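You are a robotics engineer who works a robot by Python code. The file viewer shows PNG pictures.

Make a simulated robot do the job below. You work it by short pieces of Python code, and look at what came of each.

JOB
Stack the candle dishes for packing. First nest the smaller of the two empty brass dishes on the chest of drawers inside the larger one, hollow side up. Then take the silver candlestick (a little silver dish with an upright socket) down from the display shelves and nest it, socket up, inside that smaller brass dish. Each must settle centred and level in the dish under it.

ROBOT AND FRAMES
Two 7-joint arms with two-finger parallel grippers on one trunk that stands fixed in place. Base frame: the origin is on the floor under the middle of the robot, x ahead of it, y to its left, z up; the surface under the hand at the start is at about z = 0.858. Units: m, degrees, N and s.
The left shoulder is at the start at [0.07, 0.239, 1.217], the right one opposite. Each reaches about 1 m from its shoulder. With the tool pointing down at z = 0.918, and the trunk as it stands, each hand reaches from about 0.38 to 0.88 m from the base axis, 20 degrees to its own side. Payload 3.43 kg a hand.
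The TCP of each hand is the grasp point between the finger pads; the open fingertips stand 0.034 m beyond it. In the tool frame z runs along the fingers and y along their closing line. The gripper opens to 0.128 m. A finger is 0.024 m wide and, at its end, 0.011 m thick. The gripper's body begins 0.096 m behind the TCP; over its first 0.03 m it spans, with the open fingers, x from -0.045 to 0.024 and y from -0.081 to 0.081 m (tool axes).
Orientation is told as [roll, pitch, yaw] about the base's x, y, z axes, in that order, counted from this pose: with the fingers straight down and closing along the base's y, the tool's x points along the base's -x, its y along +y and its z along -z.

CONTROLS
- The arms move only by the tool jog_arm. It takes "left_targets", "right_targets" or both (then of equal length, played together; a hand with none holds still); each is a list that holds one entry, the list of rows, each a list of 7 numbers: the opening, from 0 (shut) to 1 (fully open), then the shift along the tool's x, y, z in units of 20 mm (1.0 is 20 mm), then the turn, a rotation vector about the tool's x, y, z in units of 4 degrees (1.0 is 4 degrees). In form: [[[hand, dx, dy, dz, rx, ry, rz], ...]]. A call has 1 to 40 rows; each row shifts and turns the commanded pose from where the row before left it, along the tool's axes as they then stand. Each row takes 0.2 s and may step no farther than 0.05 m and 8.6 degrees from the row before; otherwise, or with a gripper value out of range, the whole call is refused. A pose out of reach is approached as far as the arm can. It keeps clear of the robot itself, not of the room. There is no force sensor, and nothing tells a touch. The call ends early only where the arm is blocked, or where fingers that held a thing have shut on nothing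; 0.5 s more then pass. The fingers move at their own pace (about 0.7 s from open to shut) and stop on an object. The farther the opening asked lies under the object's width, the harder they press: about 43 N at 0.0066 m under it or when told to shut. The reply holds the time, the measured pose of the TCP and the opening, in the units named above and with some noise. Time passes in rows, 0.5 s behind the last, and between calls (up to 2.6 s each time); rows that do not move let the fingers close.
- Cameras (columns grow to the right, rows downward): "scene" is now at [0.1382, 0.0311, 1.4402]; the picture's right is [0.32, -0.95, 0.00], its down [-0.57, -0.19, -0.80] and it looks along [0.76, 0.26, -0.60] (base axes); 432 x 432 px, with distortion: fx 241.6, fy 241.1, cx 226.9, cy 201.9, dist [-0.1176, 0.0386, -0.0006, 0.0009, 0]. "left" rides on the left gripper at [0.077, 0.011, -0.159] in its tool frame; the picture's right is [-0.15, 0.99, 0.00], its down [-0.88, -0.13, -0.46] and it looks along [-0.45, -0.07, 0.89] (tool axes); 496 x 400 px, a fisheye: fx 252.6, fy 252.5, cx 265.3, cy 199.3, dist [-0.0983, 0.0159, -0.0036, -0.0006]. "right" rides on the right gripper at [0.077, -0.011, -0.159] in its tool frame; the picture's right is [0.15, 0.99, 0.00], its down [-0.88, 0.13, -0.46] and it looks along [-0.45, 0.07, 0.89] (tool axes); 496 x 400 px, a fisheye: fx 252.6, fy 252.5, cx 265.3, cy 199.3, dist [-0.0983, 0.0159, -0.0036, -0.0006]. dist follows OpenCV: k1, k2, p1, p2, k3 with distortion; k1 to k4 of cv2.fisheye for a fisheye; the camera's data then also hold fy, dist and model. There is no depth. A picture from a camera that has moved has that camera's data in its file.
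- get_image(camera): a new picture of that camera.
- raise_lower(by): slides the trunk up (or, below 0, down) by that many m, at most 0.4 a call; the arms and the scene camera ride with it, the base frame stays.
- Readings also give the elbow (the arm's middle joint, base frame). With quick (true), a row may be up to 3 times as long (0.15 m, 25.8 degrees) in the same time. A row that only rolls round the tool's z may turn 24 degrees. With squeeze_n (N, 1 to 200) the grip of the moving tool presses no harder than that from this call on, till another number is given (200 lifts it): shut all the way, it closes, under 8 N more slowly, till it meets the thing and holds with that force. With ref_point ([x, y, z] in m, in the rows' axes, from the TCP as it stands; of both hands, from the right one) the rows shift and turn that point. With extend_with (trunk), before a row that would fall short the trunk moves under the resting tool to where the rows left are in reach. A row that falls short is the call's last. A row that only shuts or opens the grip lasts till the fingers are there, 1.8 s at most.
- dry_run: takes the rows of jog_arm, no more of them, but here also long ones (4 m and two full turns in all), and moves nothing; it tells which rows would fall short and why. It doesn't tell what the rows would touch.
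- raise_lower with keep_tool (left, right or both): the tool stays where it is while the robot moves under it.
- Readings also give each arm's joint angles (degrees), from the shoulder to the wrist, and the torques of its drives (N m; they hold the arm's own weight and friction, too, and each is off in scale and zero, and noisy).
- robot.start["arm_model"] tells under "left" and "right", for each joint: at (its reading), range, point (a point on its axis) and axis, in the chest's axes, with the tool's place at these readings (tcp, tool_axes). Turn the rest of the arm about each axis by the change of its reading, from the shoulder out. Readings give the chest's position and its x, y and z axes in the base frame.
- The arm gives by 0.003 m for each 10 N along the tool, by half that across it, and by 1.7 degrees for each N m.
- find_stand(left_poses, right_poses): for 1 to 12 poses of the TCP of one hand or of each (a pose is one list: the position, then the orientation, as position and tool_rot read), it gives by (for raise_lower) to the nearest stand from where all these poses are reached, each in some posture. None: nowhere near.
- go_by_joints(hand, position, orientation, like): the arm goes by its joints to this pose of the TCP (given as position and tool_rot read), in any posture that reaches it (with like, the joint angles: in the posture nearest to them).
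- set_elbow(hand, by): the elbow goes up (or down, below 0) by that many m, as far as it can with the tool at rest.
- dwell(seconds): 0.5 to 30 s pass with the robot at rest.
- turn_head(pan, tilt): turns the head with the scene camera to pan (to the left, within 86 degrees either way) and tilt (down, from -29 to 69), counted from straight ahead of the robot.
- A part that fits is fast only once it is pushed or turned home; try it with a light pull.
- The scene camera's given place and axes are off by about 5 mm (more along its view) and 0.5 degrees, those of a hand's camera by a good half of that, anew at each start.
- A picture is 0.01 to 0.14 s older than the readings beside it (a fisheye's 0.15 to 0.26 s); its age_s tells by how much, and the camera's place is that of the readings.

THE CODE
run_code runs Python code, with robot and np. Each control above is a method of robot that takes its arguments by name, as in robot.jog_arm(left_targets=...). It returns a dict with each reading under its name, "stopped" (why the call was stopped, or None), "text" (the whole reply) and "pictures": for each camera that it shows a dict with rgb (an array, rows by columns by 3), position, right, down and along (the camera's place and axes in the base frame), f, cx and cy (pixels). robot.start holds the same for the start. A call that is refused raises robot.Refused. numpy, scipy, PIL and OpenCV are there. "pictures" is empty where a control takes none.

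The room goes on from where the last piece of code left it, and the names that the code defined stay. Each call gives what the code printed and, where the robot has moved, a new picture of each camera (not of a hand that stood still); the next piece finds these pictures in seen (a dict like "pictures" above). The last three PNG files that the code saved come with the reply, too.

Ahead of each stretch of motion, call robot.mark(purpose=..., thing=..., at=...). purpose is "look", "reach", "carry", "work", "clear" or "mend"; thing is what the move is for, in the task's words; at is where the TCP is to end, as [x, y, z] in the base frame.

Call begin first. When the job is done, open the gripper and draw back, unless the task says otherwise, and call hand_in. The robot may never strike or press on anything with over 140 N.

Request:
begin()

```text
The code runs in /workdir/runs/start0.
clock: 0.0
left_position: [0.2776, 0.3453, 1.5089]
left_tool_rot: [-0.2, 0.1, 0.0]
left_opening: 0.128
left_joint angles: [14.1, 145.5, 28.4, 93.5, -24.0, 115.2, -151.9]
left_joint torques: [2.94, 9.5, 3.22, -5.61, -0.02, 0.06, 0.02]
left_elbow: [0.0095, 0.4695, 1.5758]
right_position: [0.4383, 0.0571, 1.5121]
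right_tool_rot: [0.0, 0.0, 0.0]
right_opening: 0.128
right_joint angles: [148.8, -0.5, -97.3, 55.4, -34.5, 115.1, -114.8]
right_joint torques: [17.88, 7.46, 4.04, -6.61, 0.0, 0.04, 0.23]
right_elbow: [0.2969, -0.2041, 1.5804]
trunk travel left (down, up): [-0.698, 0.242]
chest position: [0.0033, 0.0016, 1.2168]
chest axes: [[1.0, 0.0, -0.0021], [0.0, 1.0, -0.0015], [0.0021, 0.0015, 1.0]]
head pan, tilt: [18.8, 36.7]
at 0 s; pictures: scene, right, left
```

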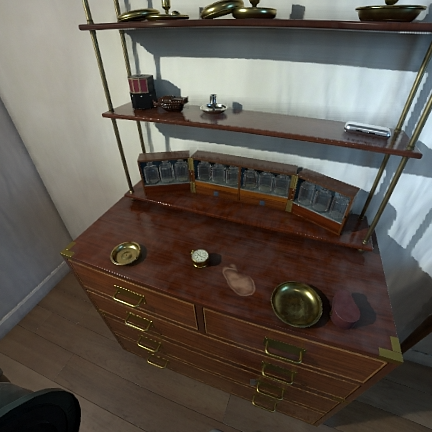

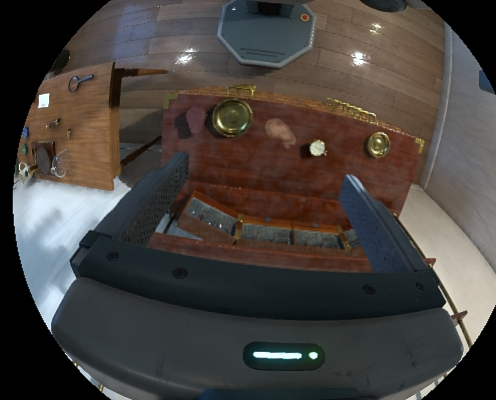

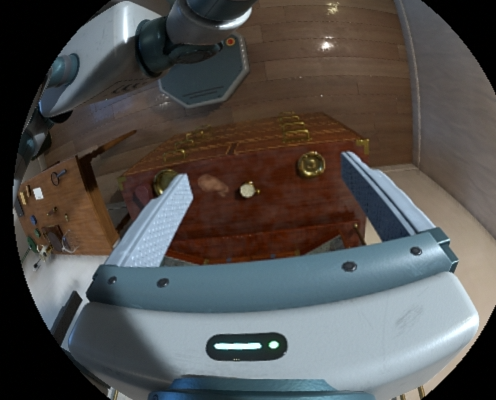

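```python
import cv2, json
from PIL import Image
s=robot.start
print(s.keys())
for k,p in s['pictures'].items():
    print(k,{a:b for a,b in p.items() if a!='rgb'})
print(s['arm_model'])
def crop(p,x0,y0,x1,y1,sc,name):
    im=p['rgb'] if isinstance(p,dict) else p
    c=cv2.resize(im[y0:y1,x0:x1],None,fx=sc,fy=sc,interpolation=cv2.INTER_CUBIC)
    Image.fromarray(c).save(name)
P0=s['pictures']
crop(P0['scene'],0,0,432,432,3,'a.png')
crop(P0['right'],140,60,440,280,4,'b.png')
crop(P0['left'],100,80,400,280,4,'c.png')
```

```text
dict_keys(['stopped', 'text', 'clock', 'left_position', 'left_tool_rot', 'left_opening', 'left_joint angles', 'left_joint torques', 'left_elbow', 'right_position', 'right_tool_rot', 'right_opening', 'right_joint angles', 'right_joint torques', 'right_elbow', 'trunk travel left (down, up)', 'chest position', 'chest axes', 'head pan, tilt', 'pictures', 'arm_model'])
scene {'position': array([0.1382, 0.0311, 1.4402]), 'right': array([ 3.224e-01, -9.466e-01,  7.000e-04]), 'down': array([-0.5675, -0.1939, -0.8002]), 'along': array([ 0.7577,  0.2576, -0.5997]), 'f': 241.6, 'cx': 226.9, 'cy': 201.9, 'fy': 241.1, 'dist': array([-0.1176,  0.0386, -0.0006,  0.0009,  0.    ]), 'model': 'radial', 'age_s': 0.053}
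right {'position': array([0.3625, 0.0457, 1.6713]), 'right': array([-1.464e-01,  9.892e-01,  6.000e-04]), 'down': array([0.8797, 0.1299, 0.4574]), 'along': array([ 0.4523,  0.0675, -0.8893]), 'f': 252.6, 'cx': 265.3, 'cy': 199.3, 'fy': 252.5, 'dist': array([-0.0983,  0.0159, -0.0036, -0.0006]), 'model': 'fisheye', 'age_s': 0.188}
left {'position': array([0.1989, 0.3559, 1.6685]), 'right': array([ 0.1456,  0.9893, -0.0016]), 'down': array([ 0.8808, -0.1289,  0.4558]), 'along': array([ 0.4507, -0.0678, -0.8902]), 'f': 252.6, 'cx': 265.3, 'cy': 199.3, 'fy': 252.5, 'dist': array([-0.0983,  0.0159, -0.0036, -0.0006]), 'model': 'fisheye', 'age_s': 0.188}
{'left': {'at': [14.13, 145.48, 28.41, 93.48, -24.01, 115.21, -151.94], 'range': [[-66.0, 170.0], [-23.0, 147.0], [-147.0, 147.0], [2.0, 144.0], [-164.0, 164.0], [-115.0, 115.0], [-172.0, 172.0]], 'point': [[0.0674, 0.1615, 0.0007], [0.0674, 0.2376, 0.0009], [0.0413, 0.3103, 0.1036], [0.0062, 0.4671, 0.3589], [0.087, 0.4388, 0.432], [0.2694, 0.3412, 0.5299], [0.2696, 0.3413, 0.4749]], 'axis': [[0.0, -1.0, -0.0015], [0.9692, -0.0004, 0.2462], [0.2028, -0.5655, -0.7994], [0.5838, 0.7252, -0.3649], [-0.797, 0.4263, -0.4278], [0.4704, 0.8825, 0.0032], [-0.0033, -0.0018, 1.0]], 'slides': [False, False, False, False, False, False, False], 'tcp': [0.2702, 0.3417, 0.2939], 'tool_axes': [[-1.0, -0.0001, -0.0033], [-0.0001, 1.0, 0.0018], [0.0033, 0.0018, -1.0]]}, 'right': {'at': [148.81, -0.47, -97.29, 55.43, -34.55, 115.08, -114.84], 'range': [[-66.0, 170.0], [-23.0, 147.0], [-147.0, 147.0], [2.0, 144.0], [-164.0, 164.0], [-115.0, 115.0], [-172.0, 172.0]], 'point': [[0.0674, -0.1651, 0.0003], [0.0674, -0.2412, 0.0001], [0.1337, -0.2404, 0.1102], [0.2919, -0.2059, 0.3648], [0.3446, -0.1357, 0.4352], [0.4313, 0.0522, 0.533], [0.4315, 0.0523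, 0.478]], 'axis': [[0.0, -1.0, -0.0015], [0.8566, 0.0008, -0.516], [0.516, 0.0069, 0.8566], [-0.8502, 0.1262, 0.5111], [0.3789, 0.8208, 0.4275], [-0.9076, 0.4199, -0.0018], [0.0034, 0.003, -1.0]], 'slides': [False, False, False, False, False, False, False], 'tcp': [0.4321, 0.0529, 0.297], 'tool_axes': [[-1.0, -0.0002, -0.0034], [-0.0002, 1.0, 0.003], [0.0034, 0.003, -1.0]]}}
at 0 s; pictures: a.png, b.png, c.png
```

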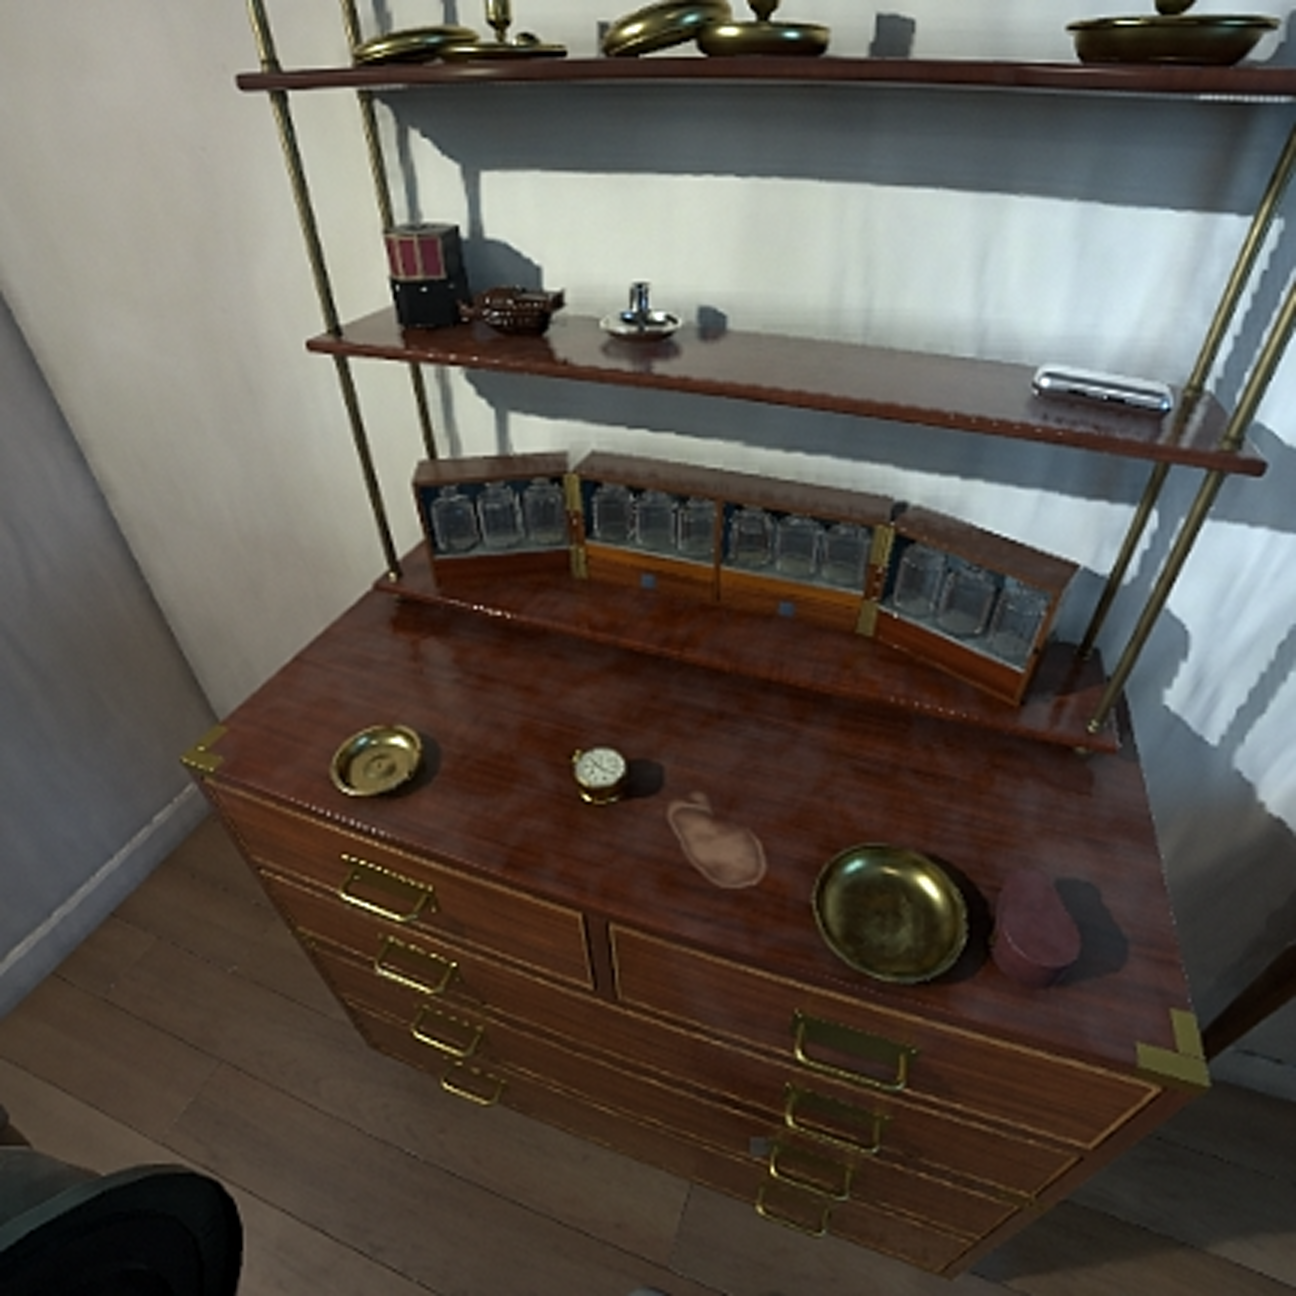

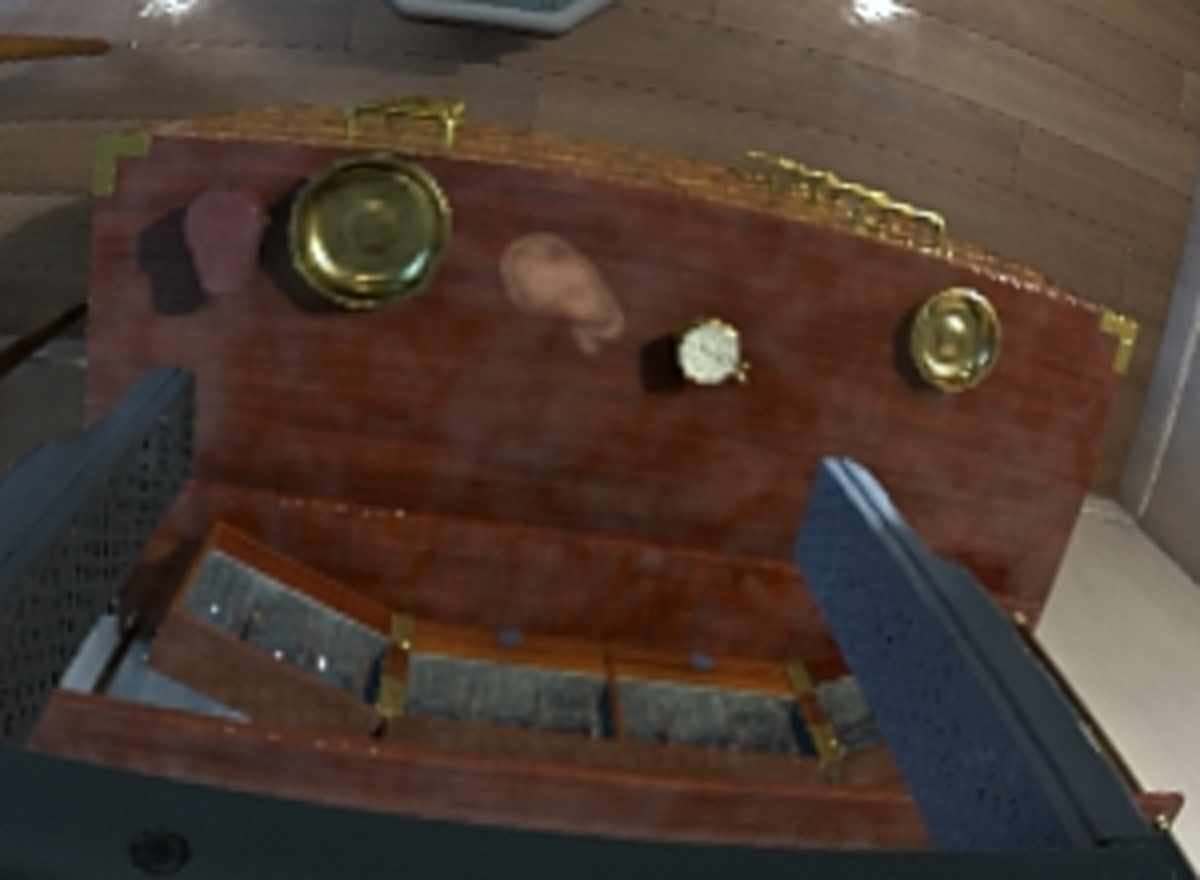

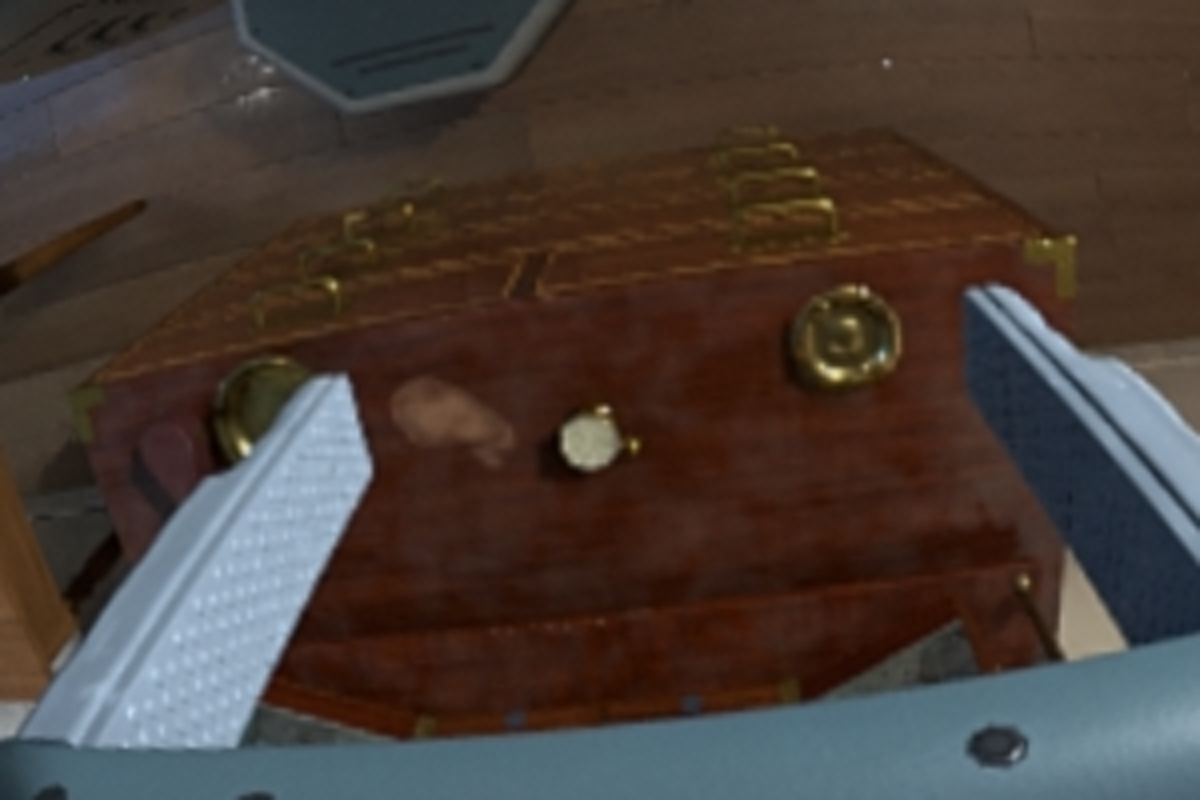

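```python
from scipy.spatial.transform import Rotation as Rot
from scipy.optimize import least_squares
def K(p): return np.array([[p['f'],0,p['cx']],[0,p['fy'],p['cy']],[0,0,1.]])
def Rc(p):
    R=np.stack([p['right'],p['down'],p['along']],1).astype(float)
    u,_,vt=np.linalg.svd(R); return u@vt
def rays(p,uv):
    uv=np.array(uv,float).reshape(-1,1,2)
    if p['model']=='fisheye':
        n=cv2.fisheye.undistortPoints(uv,K(p),np.array(p['dist'],float))
    else:
        n=cv2.undistortPointsIter(uv,K(p),np.array(p['dist'],float),None,None,(3,100,1e-9)) if hasattr(cv2,'undistortPointsIter') else cv2.undistortPoints(uv,K(p),np.array(p['dist'],float))
    n=n.reshape(-1,2)
    d=np.c_[n,np.ones(len(n))]@Rc(p).T
    return d/np.linalg.norm(d,axis=1)[:,None]
def proj(p,X):
    X=np.array(X,float).reshape(-1,3)
    c=(X-np.array(p['position']))@Rc(p)
    d=np.array(p['dist'],float)
    if p['model']=='fisheye':
        r=np.hypot(c[:,0],c[:,1]); th=np.arctan2(r,c[:,2])
        td=th*(1+d[0]*th**2+d[1]*th**4+d[2]*th**6+d[3]*th**8)
        x=c[:,0]/np.maximum(r,1e-12)*td; y=c[:,1]/np.maximum(r,1e-12)*td
    else:
        a=c[:,0]/c[:,2]; b=c[:,1]/c[:,2]; r2=a*a+b*b
        k=1+d[0]*r2+d[1]*r2**2+d[4]*r2**3
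        x=a*k+2*d[2]*a*b+d[3]*(r2+2*a*a); y=b*k+d[2]*(r2+2*b*b)+2*d[3]*a*b
    return np.c_[p['f']*x+p['cx'],p['fy']*y+p['cy']]
def onz(p,uv,z):
    d=rays(p,uv); o=np.array(p['position'])
    return o+d*((z-o[2])/d[:,2])[:,None]
def tri(obs):
    A=np.zeros((3,3));b=np.zeros(3)
    for p,uv in obs:
        d=rays(p,uv)[0];M=np.eye(3)-np.outer(d,d);A+=M;b+=M@np.array(p['position'])
    X=np.linalg.solve(A,b)
    return X,[np.round(proj(p,X)[0]-np.array(uv),1) for p,uv in obs]
def avg(cam,n=8):
    ps=[robot.get_image(camera=cam)['pictures'][cam] for i in range(n)]
    p=dict(ps[-1]); p['rgb']=np.mean([q['rgb'].astype(float) for q in ps],0).round().astype(np.uint8)
    for k in ['position','right','down','along']: p[k]=np.mean([q[k] for q in ps],0)
    return p
def zoom(p,x0,y0,x1,y1,sc,name,curves=[],gamma=1.0,grid=10):
    im=p['rgb'][y0:y1,x0:x1]
    im=(255*(im/255.)**gamma).astype(np.uint8)
    c=cv2.resize(im,None,fx=sc,fy=sc,interpolation=cv2.INTER_CUBIC).copy()
    T=lambda u,v:(int(round((u-x0+.5)*sc-.5)),int(round((v-y0+.5)*sc-.5)))
    for u in range((x0+grid-1)//grid*grid,x1,grid):
        cv2.line(c,(T(u,0)[0],0),(T(u,0)[0],8),(255,255,0),1);cv2.putText(c,str(u),(T(u,0)[0]-12,20),0,.4,(255,255,0),1)
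    for v in range((y0+grid-1)//grid*grid,y1,grid):
        cv2.line(c,(0,T(0,v)[1]),(8,T(0,v)[1]),(255,255,0),1);cv2.putText(c,str(v),(10,T(0,v)[1]+4),0,.4,(255,255,0),1)
    cols=[(0,255,255),(255,0,255),(0,255,0),(255,60,60),(255,255,255)]
    for i,cu in enumerate(curves):
        for u,v in proj(p,cu): cv2.circle(c,T(u,v),1,cols[i%5],-1)
    if name: Image.fromarray(c).save(name)
    return c
def circ(c,r,n=60):
    t=np.linspace(0,2*np.pi,n,endpoint=False)
    return np.array(c)+np.c_[r*np.cos(t),r*np.sin(t),0*t]
A0={c:avg(c,8) for c in ['scene','left','right']}
print(robot.get_image(camera='scene')['text'])
zoom(A0['scene'],100,228,150,278,20,'a.png',gamma=.8)
zoom(A0['scene'],260,270,340,340,13,'b.png',gamma=.8)
zoom(A0['scene'],188,80,244,130,20,'c.png',gamma=.8)
```

```text
taken
at 0 s; pictures: a.png, b.png, c.png
```

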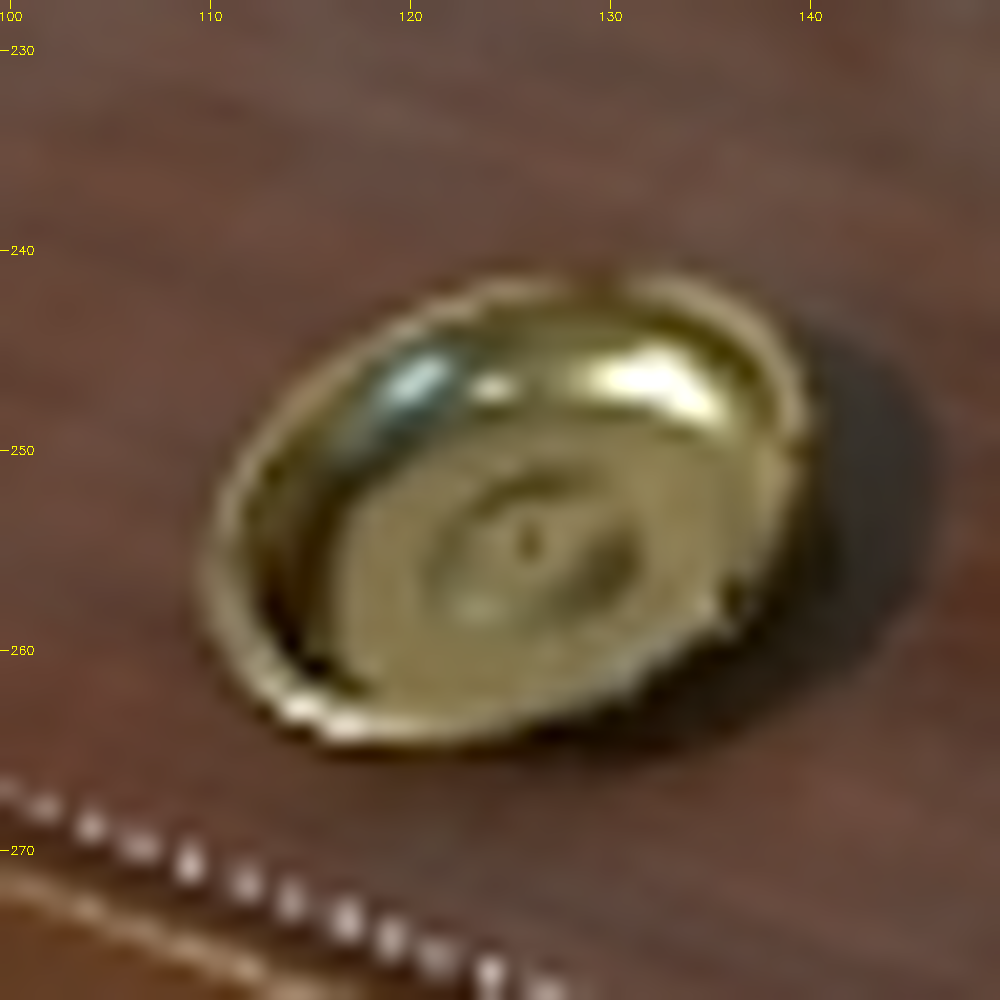

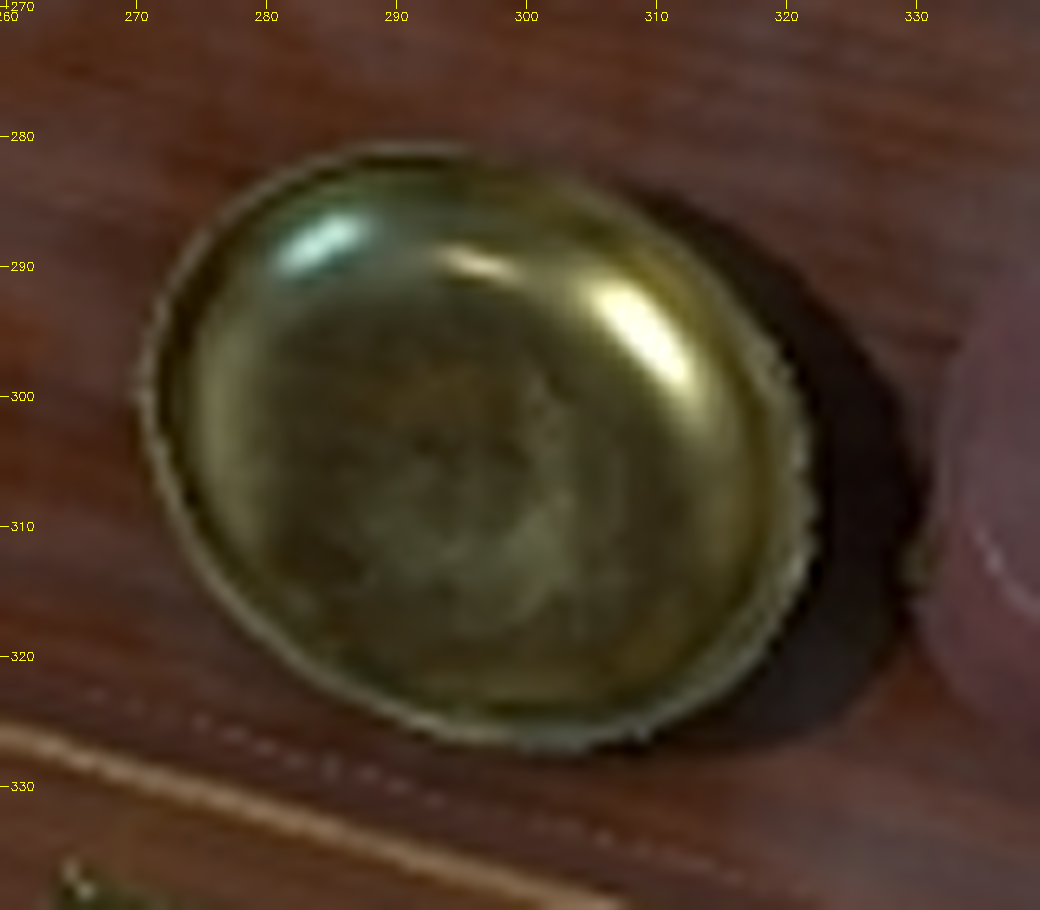

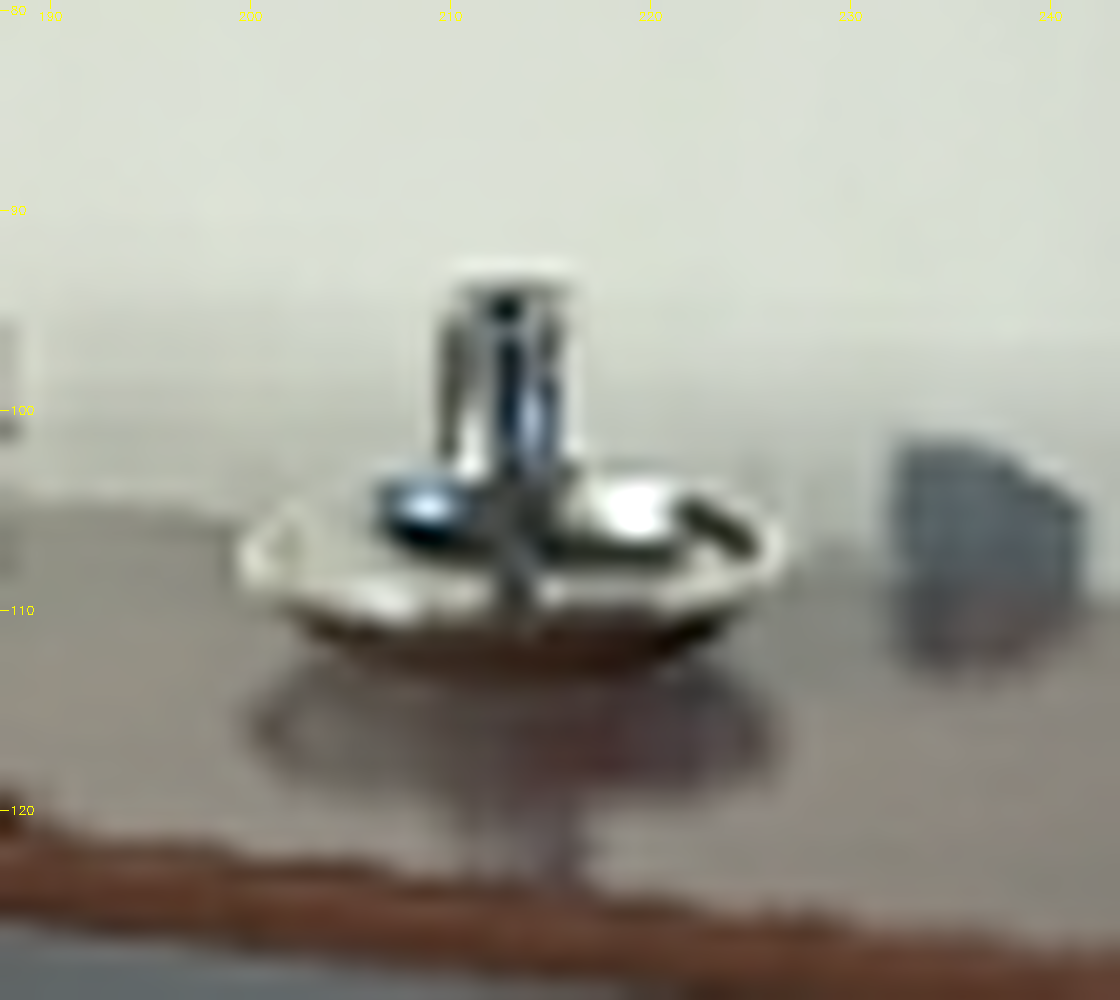

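```python
zoom(A0['right'],358,125,398,165,20,'a.png',gamma=.8)
zoom(A0['right'],205,90,260,145,16,'b.png',gamma=.8)
zoom(A0['left'],291,144,331,184,20,'c.png',gamma=.8)
```

```text
at 0 s; pictures: a.png, b.png, c.png
```

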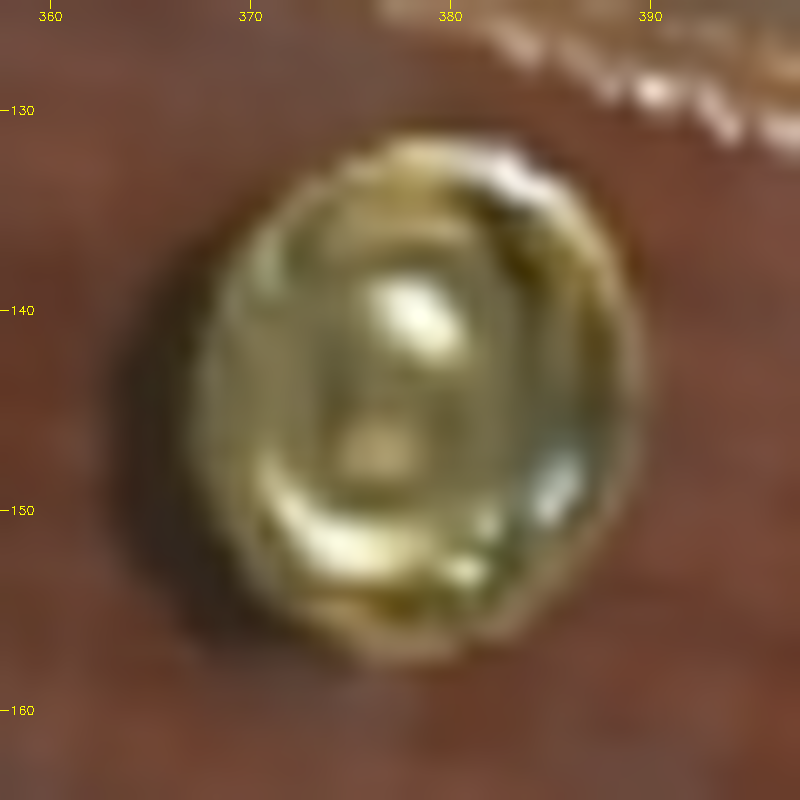

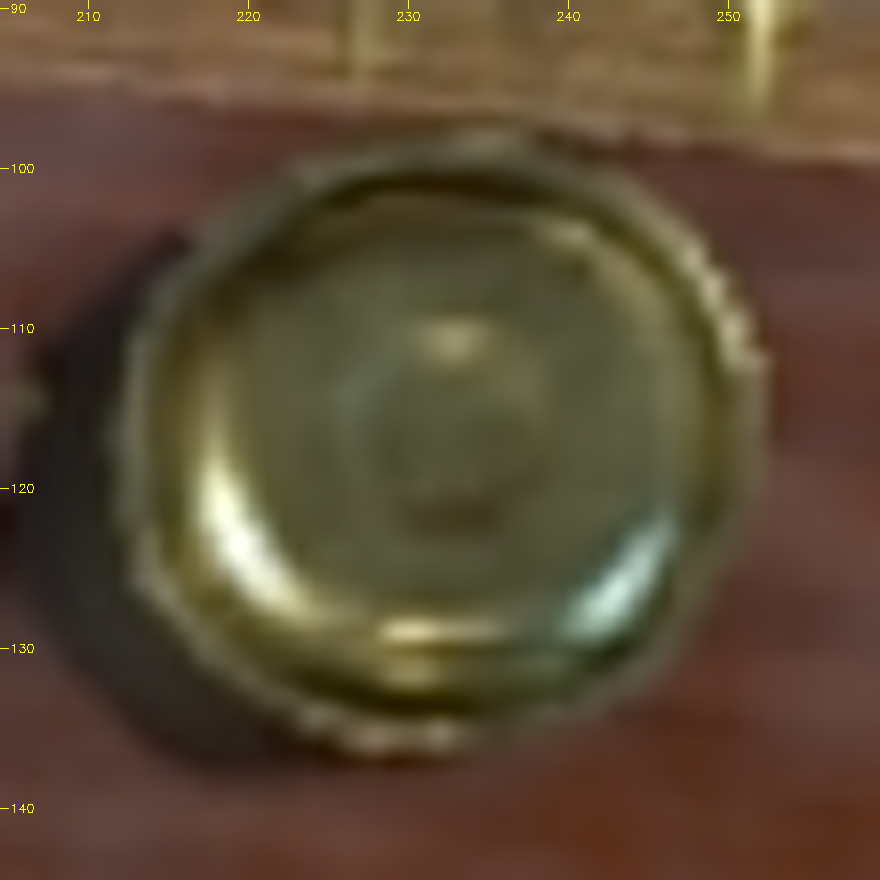

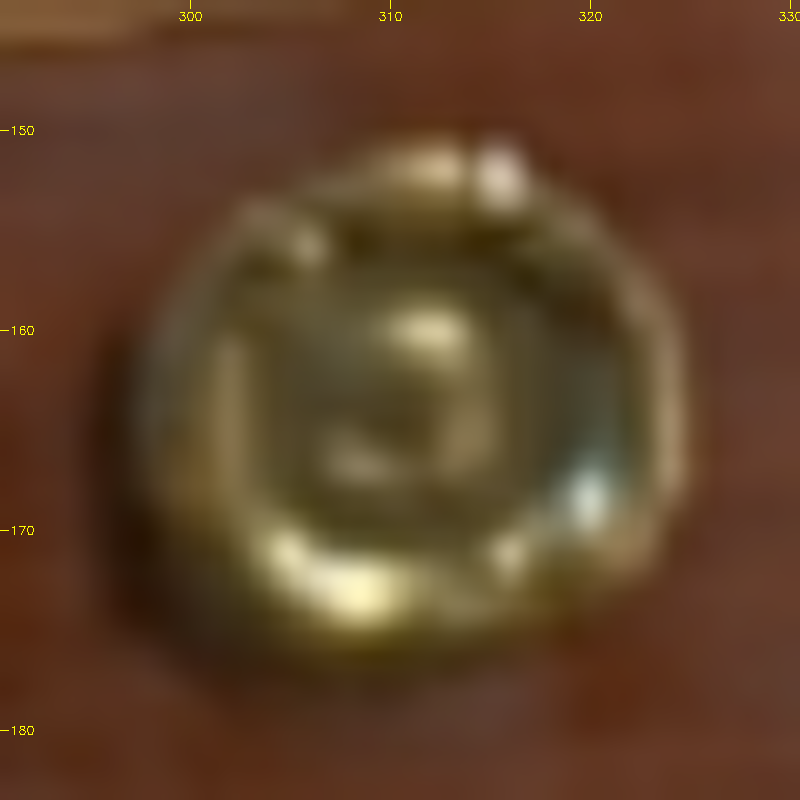

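```python
def px(pts,x0,y0,sc): 
    a=np.array(pts,float); return (a+.5)/sc-.5+np.array([x0,y0])
def fitcirc(obs,x0,fixz=None,fixr=None):
    def unpack(v):
        return v[0],v[1],(v[2] if fixz is None else fixz),(v[3] if fixr is None else fixr)
    def res(v):
        x,y,z,r=unpack(v);out=[]
        for p,uv in obs:
            q=onz(p,uv,z); dd=q[:,:2]-[x,y]; n=np.linalg.norm(dd,axis=1)
            near=np.c_[np.array([x,y])+dd/n[:,None]*r,np.full(len(q),z)]
            t=np.c_[-dd[:,1],dd[:,0],0*n]/n[:,None]*1e-4
            a=proj(p,near);tt=proj(p,near+t)-a;tt/=np.linalg.norm(tt,axis=1)[:,None]
            e=uv-a
            out+=list(e[:,0]*tt[:,1]-e[:,1]*tt[:,0])
        return out
    r=least_squares(res,x0,x_scale=.01)
    return np.round(unpack(r.x),4),round(float(np.sqrt(np.mean(r.fun**2))),2)
sm_s=px([(198,575),(222,485),(290,390),(400,315),(520,277),(660,272),(760,312),(808,400),(795,490),(735,625),(620,695),(500,735),(380,745),(280,715),(220,650)],100,228,20)
sm_r=px([(440,133),(540,165),(610,245),(648,370),(625,510),(540,615),(410,663),(300,622),(220,535),(190,420),(215,285),(300,185)],358,125,20)
sm_l=px([(430,143),(540,170),(640,265),(688,400),(655,560),(540,630),(400,665),(150,480),(140,380),(190,265),(270,195)],291,144,20)
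lg_s=px([(138,390),(175,270),(270,180),(410,142),(550,165),(680,250),(780,370),(818,500),(780,640),(690,720),(560,755),(420,735),(280,655),(180,535)],260,270,13)
lg_r=px([(480,125),(620,175),(720,270),(768,400),(745,550),(660,680),(540,735),(400,758),(280,720),(160,620),(113,460),(140,320),(230,210),(340,148)],205,90,16)
print('small',fitcirc([(A0['scene'],sm_s),(A0['right'],sm_r),(A0['left'],sm_l)],[.5,.45,.88,.045]))
for c,u in [('scene',sm_s),('right',sm_r),('left',sm_l)]: print(c,fitcirc([(A0[c],u)],[.5,.45,.88,.045],fixz=.878))
print('large',fitcirc([(A0['scene'],lg_s),(A0['right'],lg_r)],[.5,-.05,.88,.065]))
for c,u in [('scene',lg_s),('right',lg_r)]: print(c,fitcirc([(A0[c],u)],[.5,-.05,.88,.065],fixz=.885))
S=A0['scene']
print('chest corners',onz(S,px([(180,760),(1210,1085),(1125,700)],0,0,3),.858))
print(onz(A0['right'],px([(97,137),(1135,320)],140,60,4),.858))
print(onz(A0['left'],px([(72,390),(1075,238)],100,80,4),.858))
zoom(A0['right'],380,190,496,330,8,'a.png',gamma=.8)
zoom(A0['right'],130,170,270,280,8,'b.png',gamma=.8)
zoom(S,70,0,250,210,6,'c.png',gamma=.8)
```

```text
small (array([0.4845, 0.4642, 0.9017, 0.0465]), 0.99)
scene (array([0.4993, 0.4872, 0.878 , 0.0479]), 0.33)
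right (array([0.4921, 0.4709, 0.878 , 0.0487]), 0.15)
left (array([0.4906, 0.4681, 0.878 , 0.0471]), 0.35)
large (array([ 0.4891, -0.0333,  0.8971,  0.0638]), 1.31)
scene (array([ 0.4967, -0.0308,  0.885 ,  0.0649]), 0.23)
right (array([ 0.4909, -0.0412,  0.885 ,  0.0655]), 0.22)
chest corners [[ 0.43120787  0.70970676  0.858     ]
 [ 0.43678565 -0.2826461   0.858     ]
 [ 0.8682381  -0.27560977  0.858     ]]
[[ 0.42707602 -0.29345807  0.858     ]
 [ 0.42195852  0.68747837  0.858     ]]
[[ 0.42178856 -0.28605598  0.858     ]
 [ 0.42614224  0.68814945  0.858     ]]
at 0 s; pictures: a.png, b.png, c.png
```

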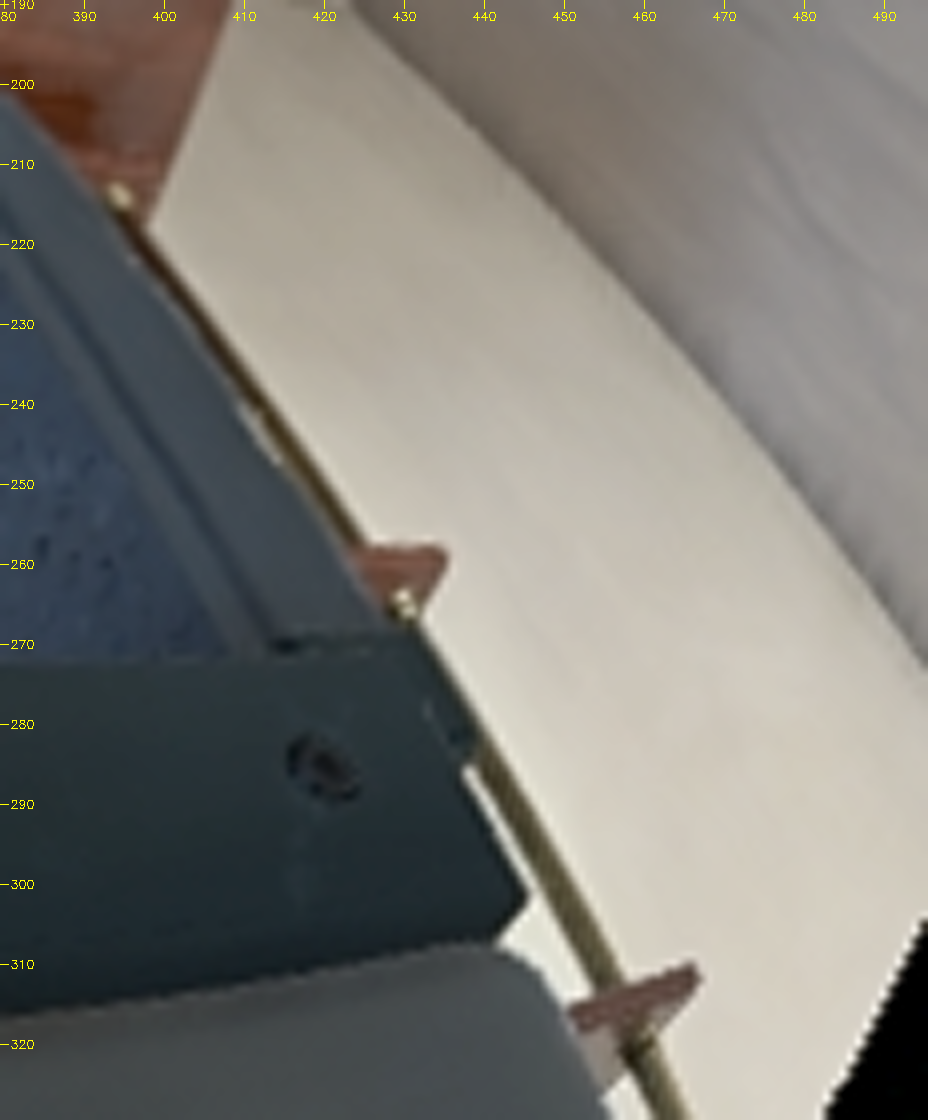

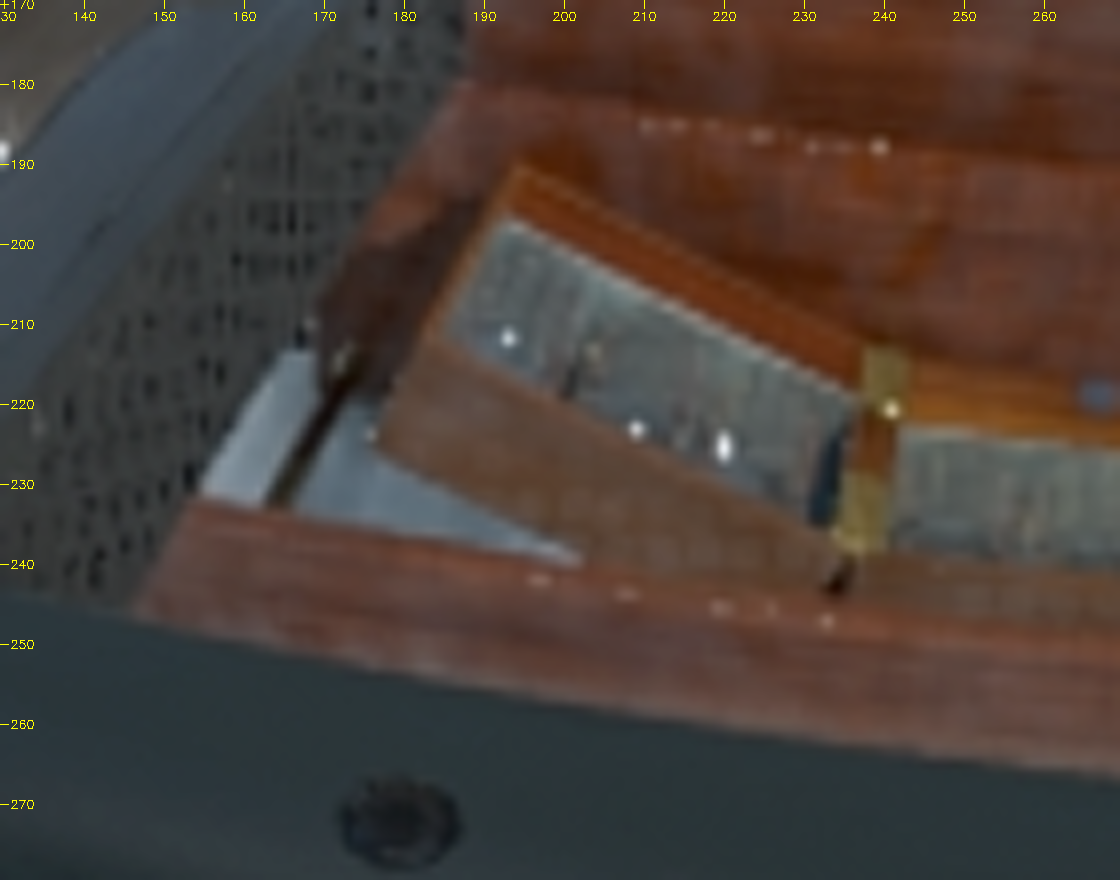

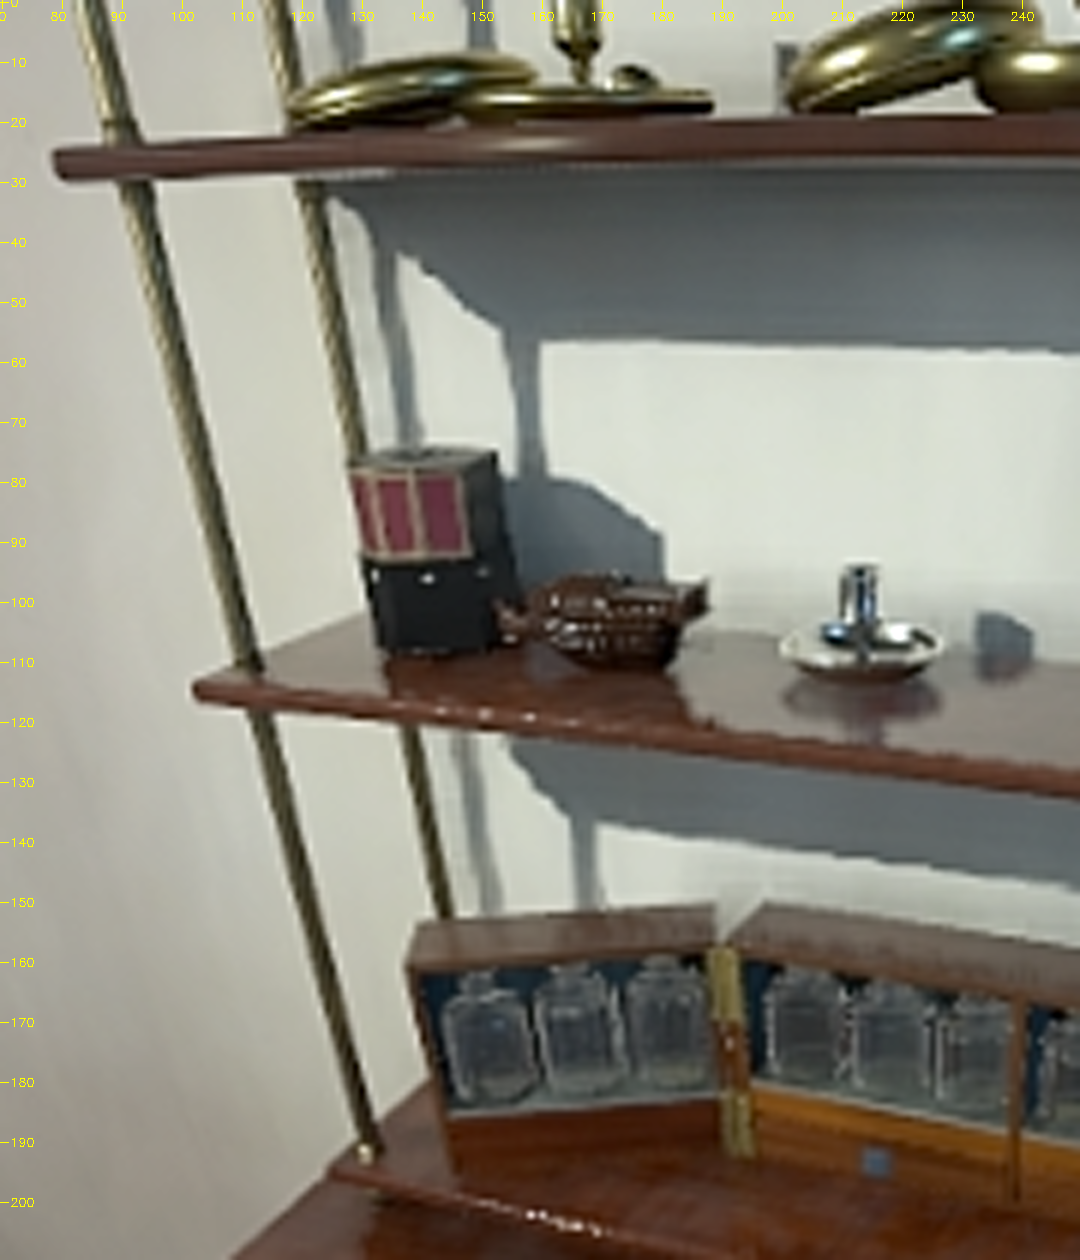

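```python
def multi(items,name,hw=12,sc=14,cols=4,gamma=.7):
    tiles=[]
    for p,(u,v) in items:
        H,W=p['rgb'].shape[:2]
        x0=int(np.clip(u-hw,0,W-2*hw));y0=int(np.clip(v-hw,0,H-2*hw))
        tiles.append(zoom(p,x0,y0,x0+2*hw,y0+2*hw,sc,None,gamma=gamma,grid=5))
    while len(tiles)%cols: tiles.append(tiles[0]*0)
    Image.fromarray(np.vstack([np.hstack(tiles[i:i+cols]) for i in range(0,len(tiles),cols)])).save(name)
L=A0['left'];R_=A0['right']
multi([(S,(66,252)),(S,(392,350)),(S,(200,256)),(S,(232,270)),(S,(216,193)),(S,(262,202)),(S,(131,192)),(S,(340,232))],'a.png')
multi([(R_,(420,144)),(R_,(170,101)),(R_,(317,148)),(R_,(288,143)),(R_,(315,225)),(R_,(267,219)),(R_,(394,214)),(R_,(194,190))],'b.png')
multi([(L,(362,146)),(L,(123,182)),(L,(247,190)),(L,(222,192)),(L,(272,256)),(L,(229,259)),(L,(355,225))],'c.png')
```

```text
at 0 s; pictures: a.png, b.png, c.png
```

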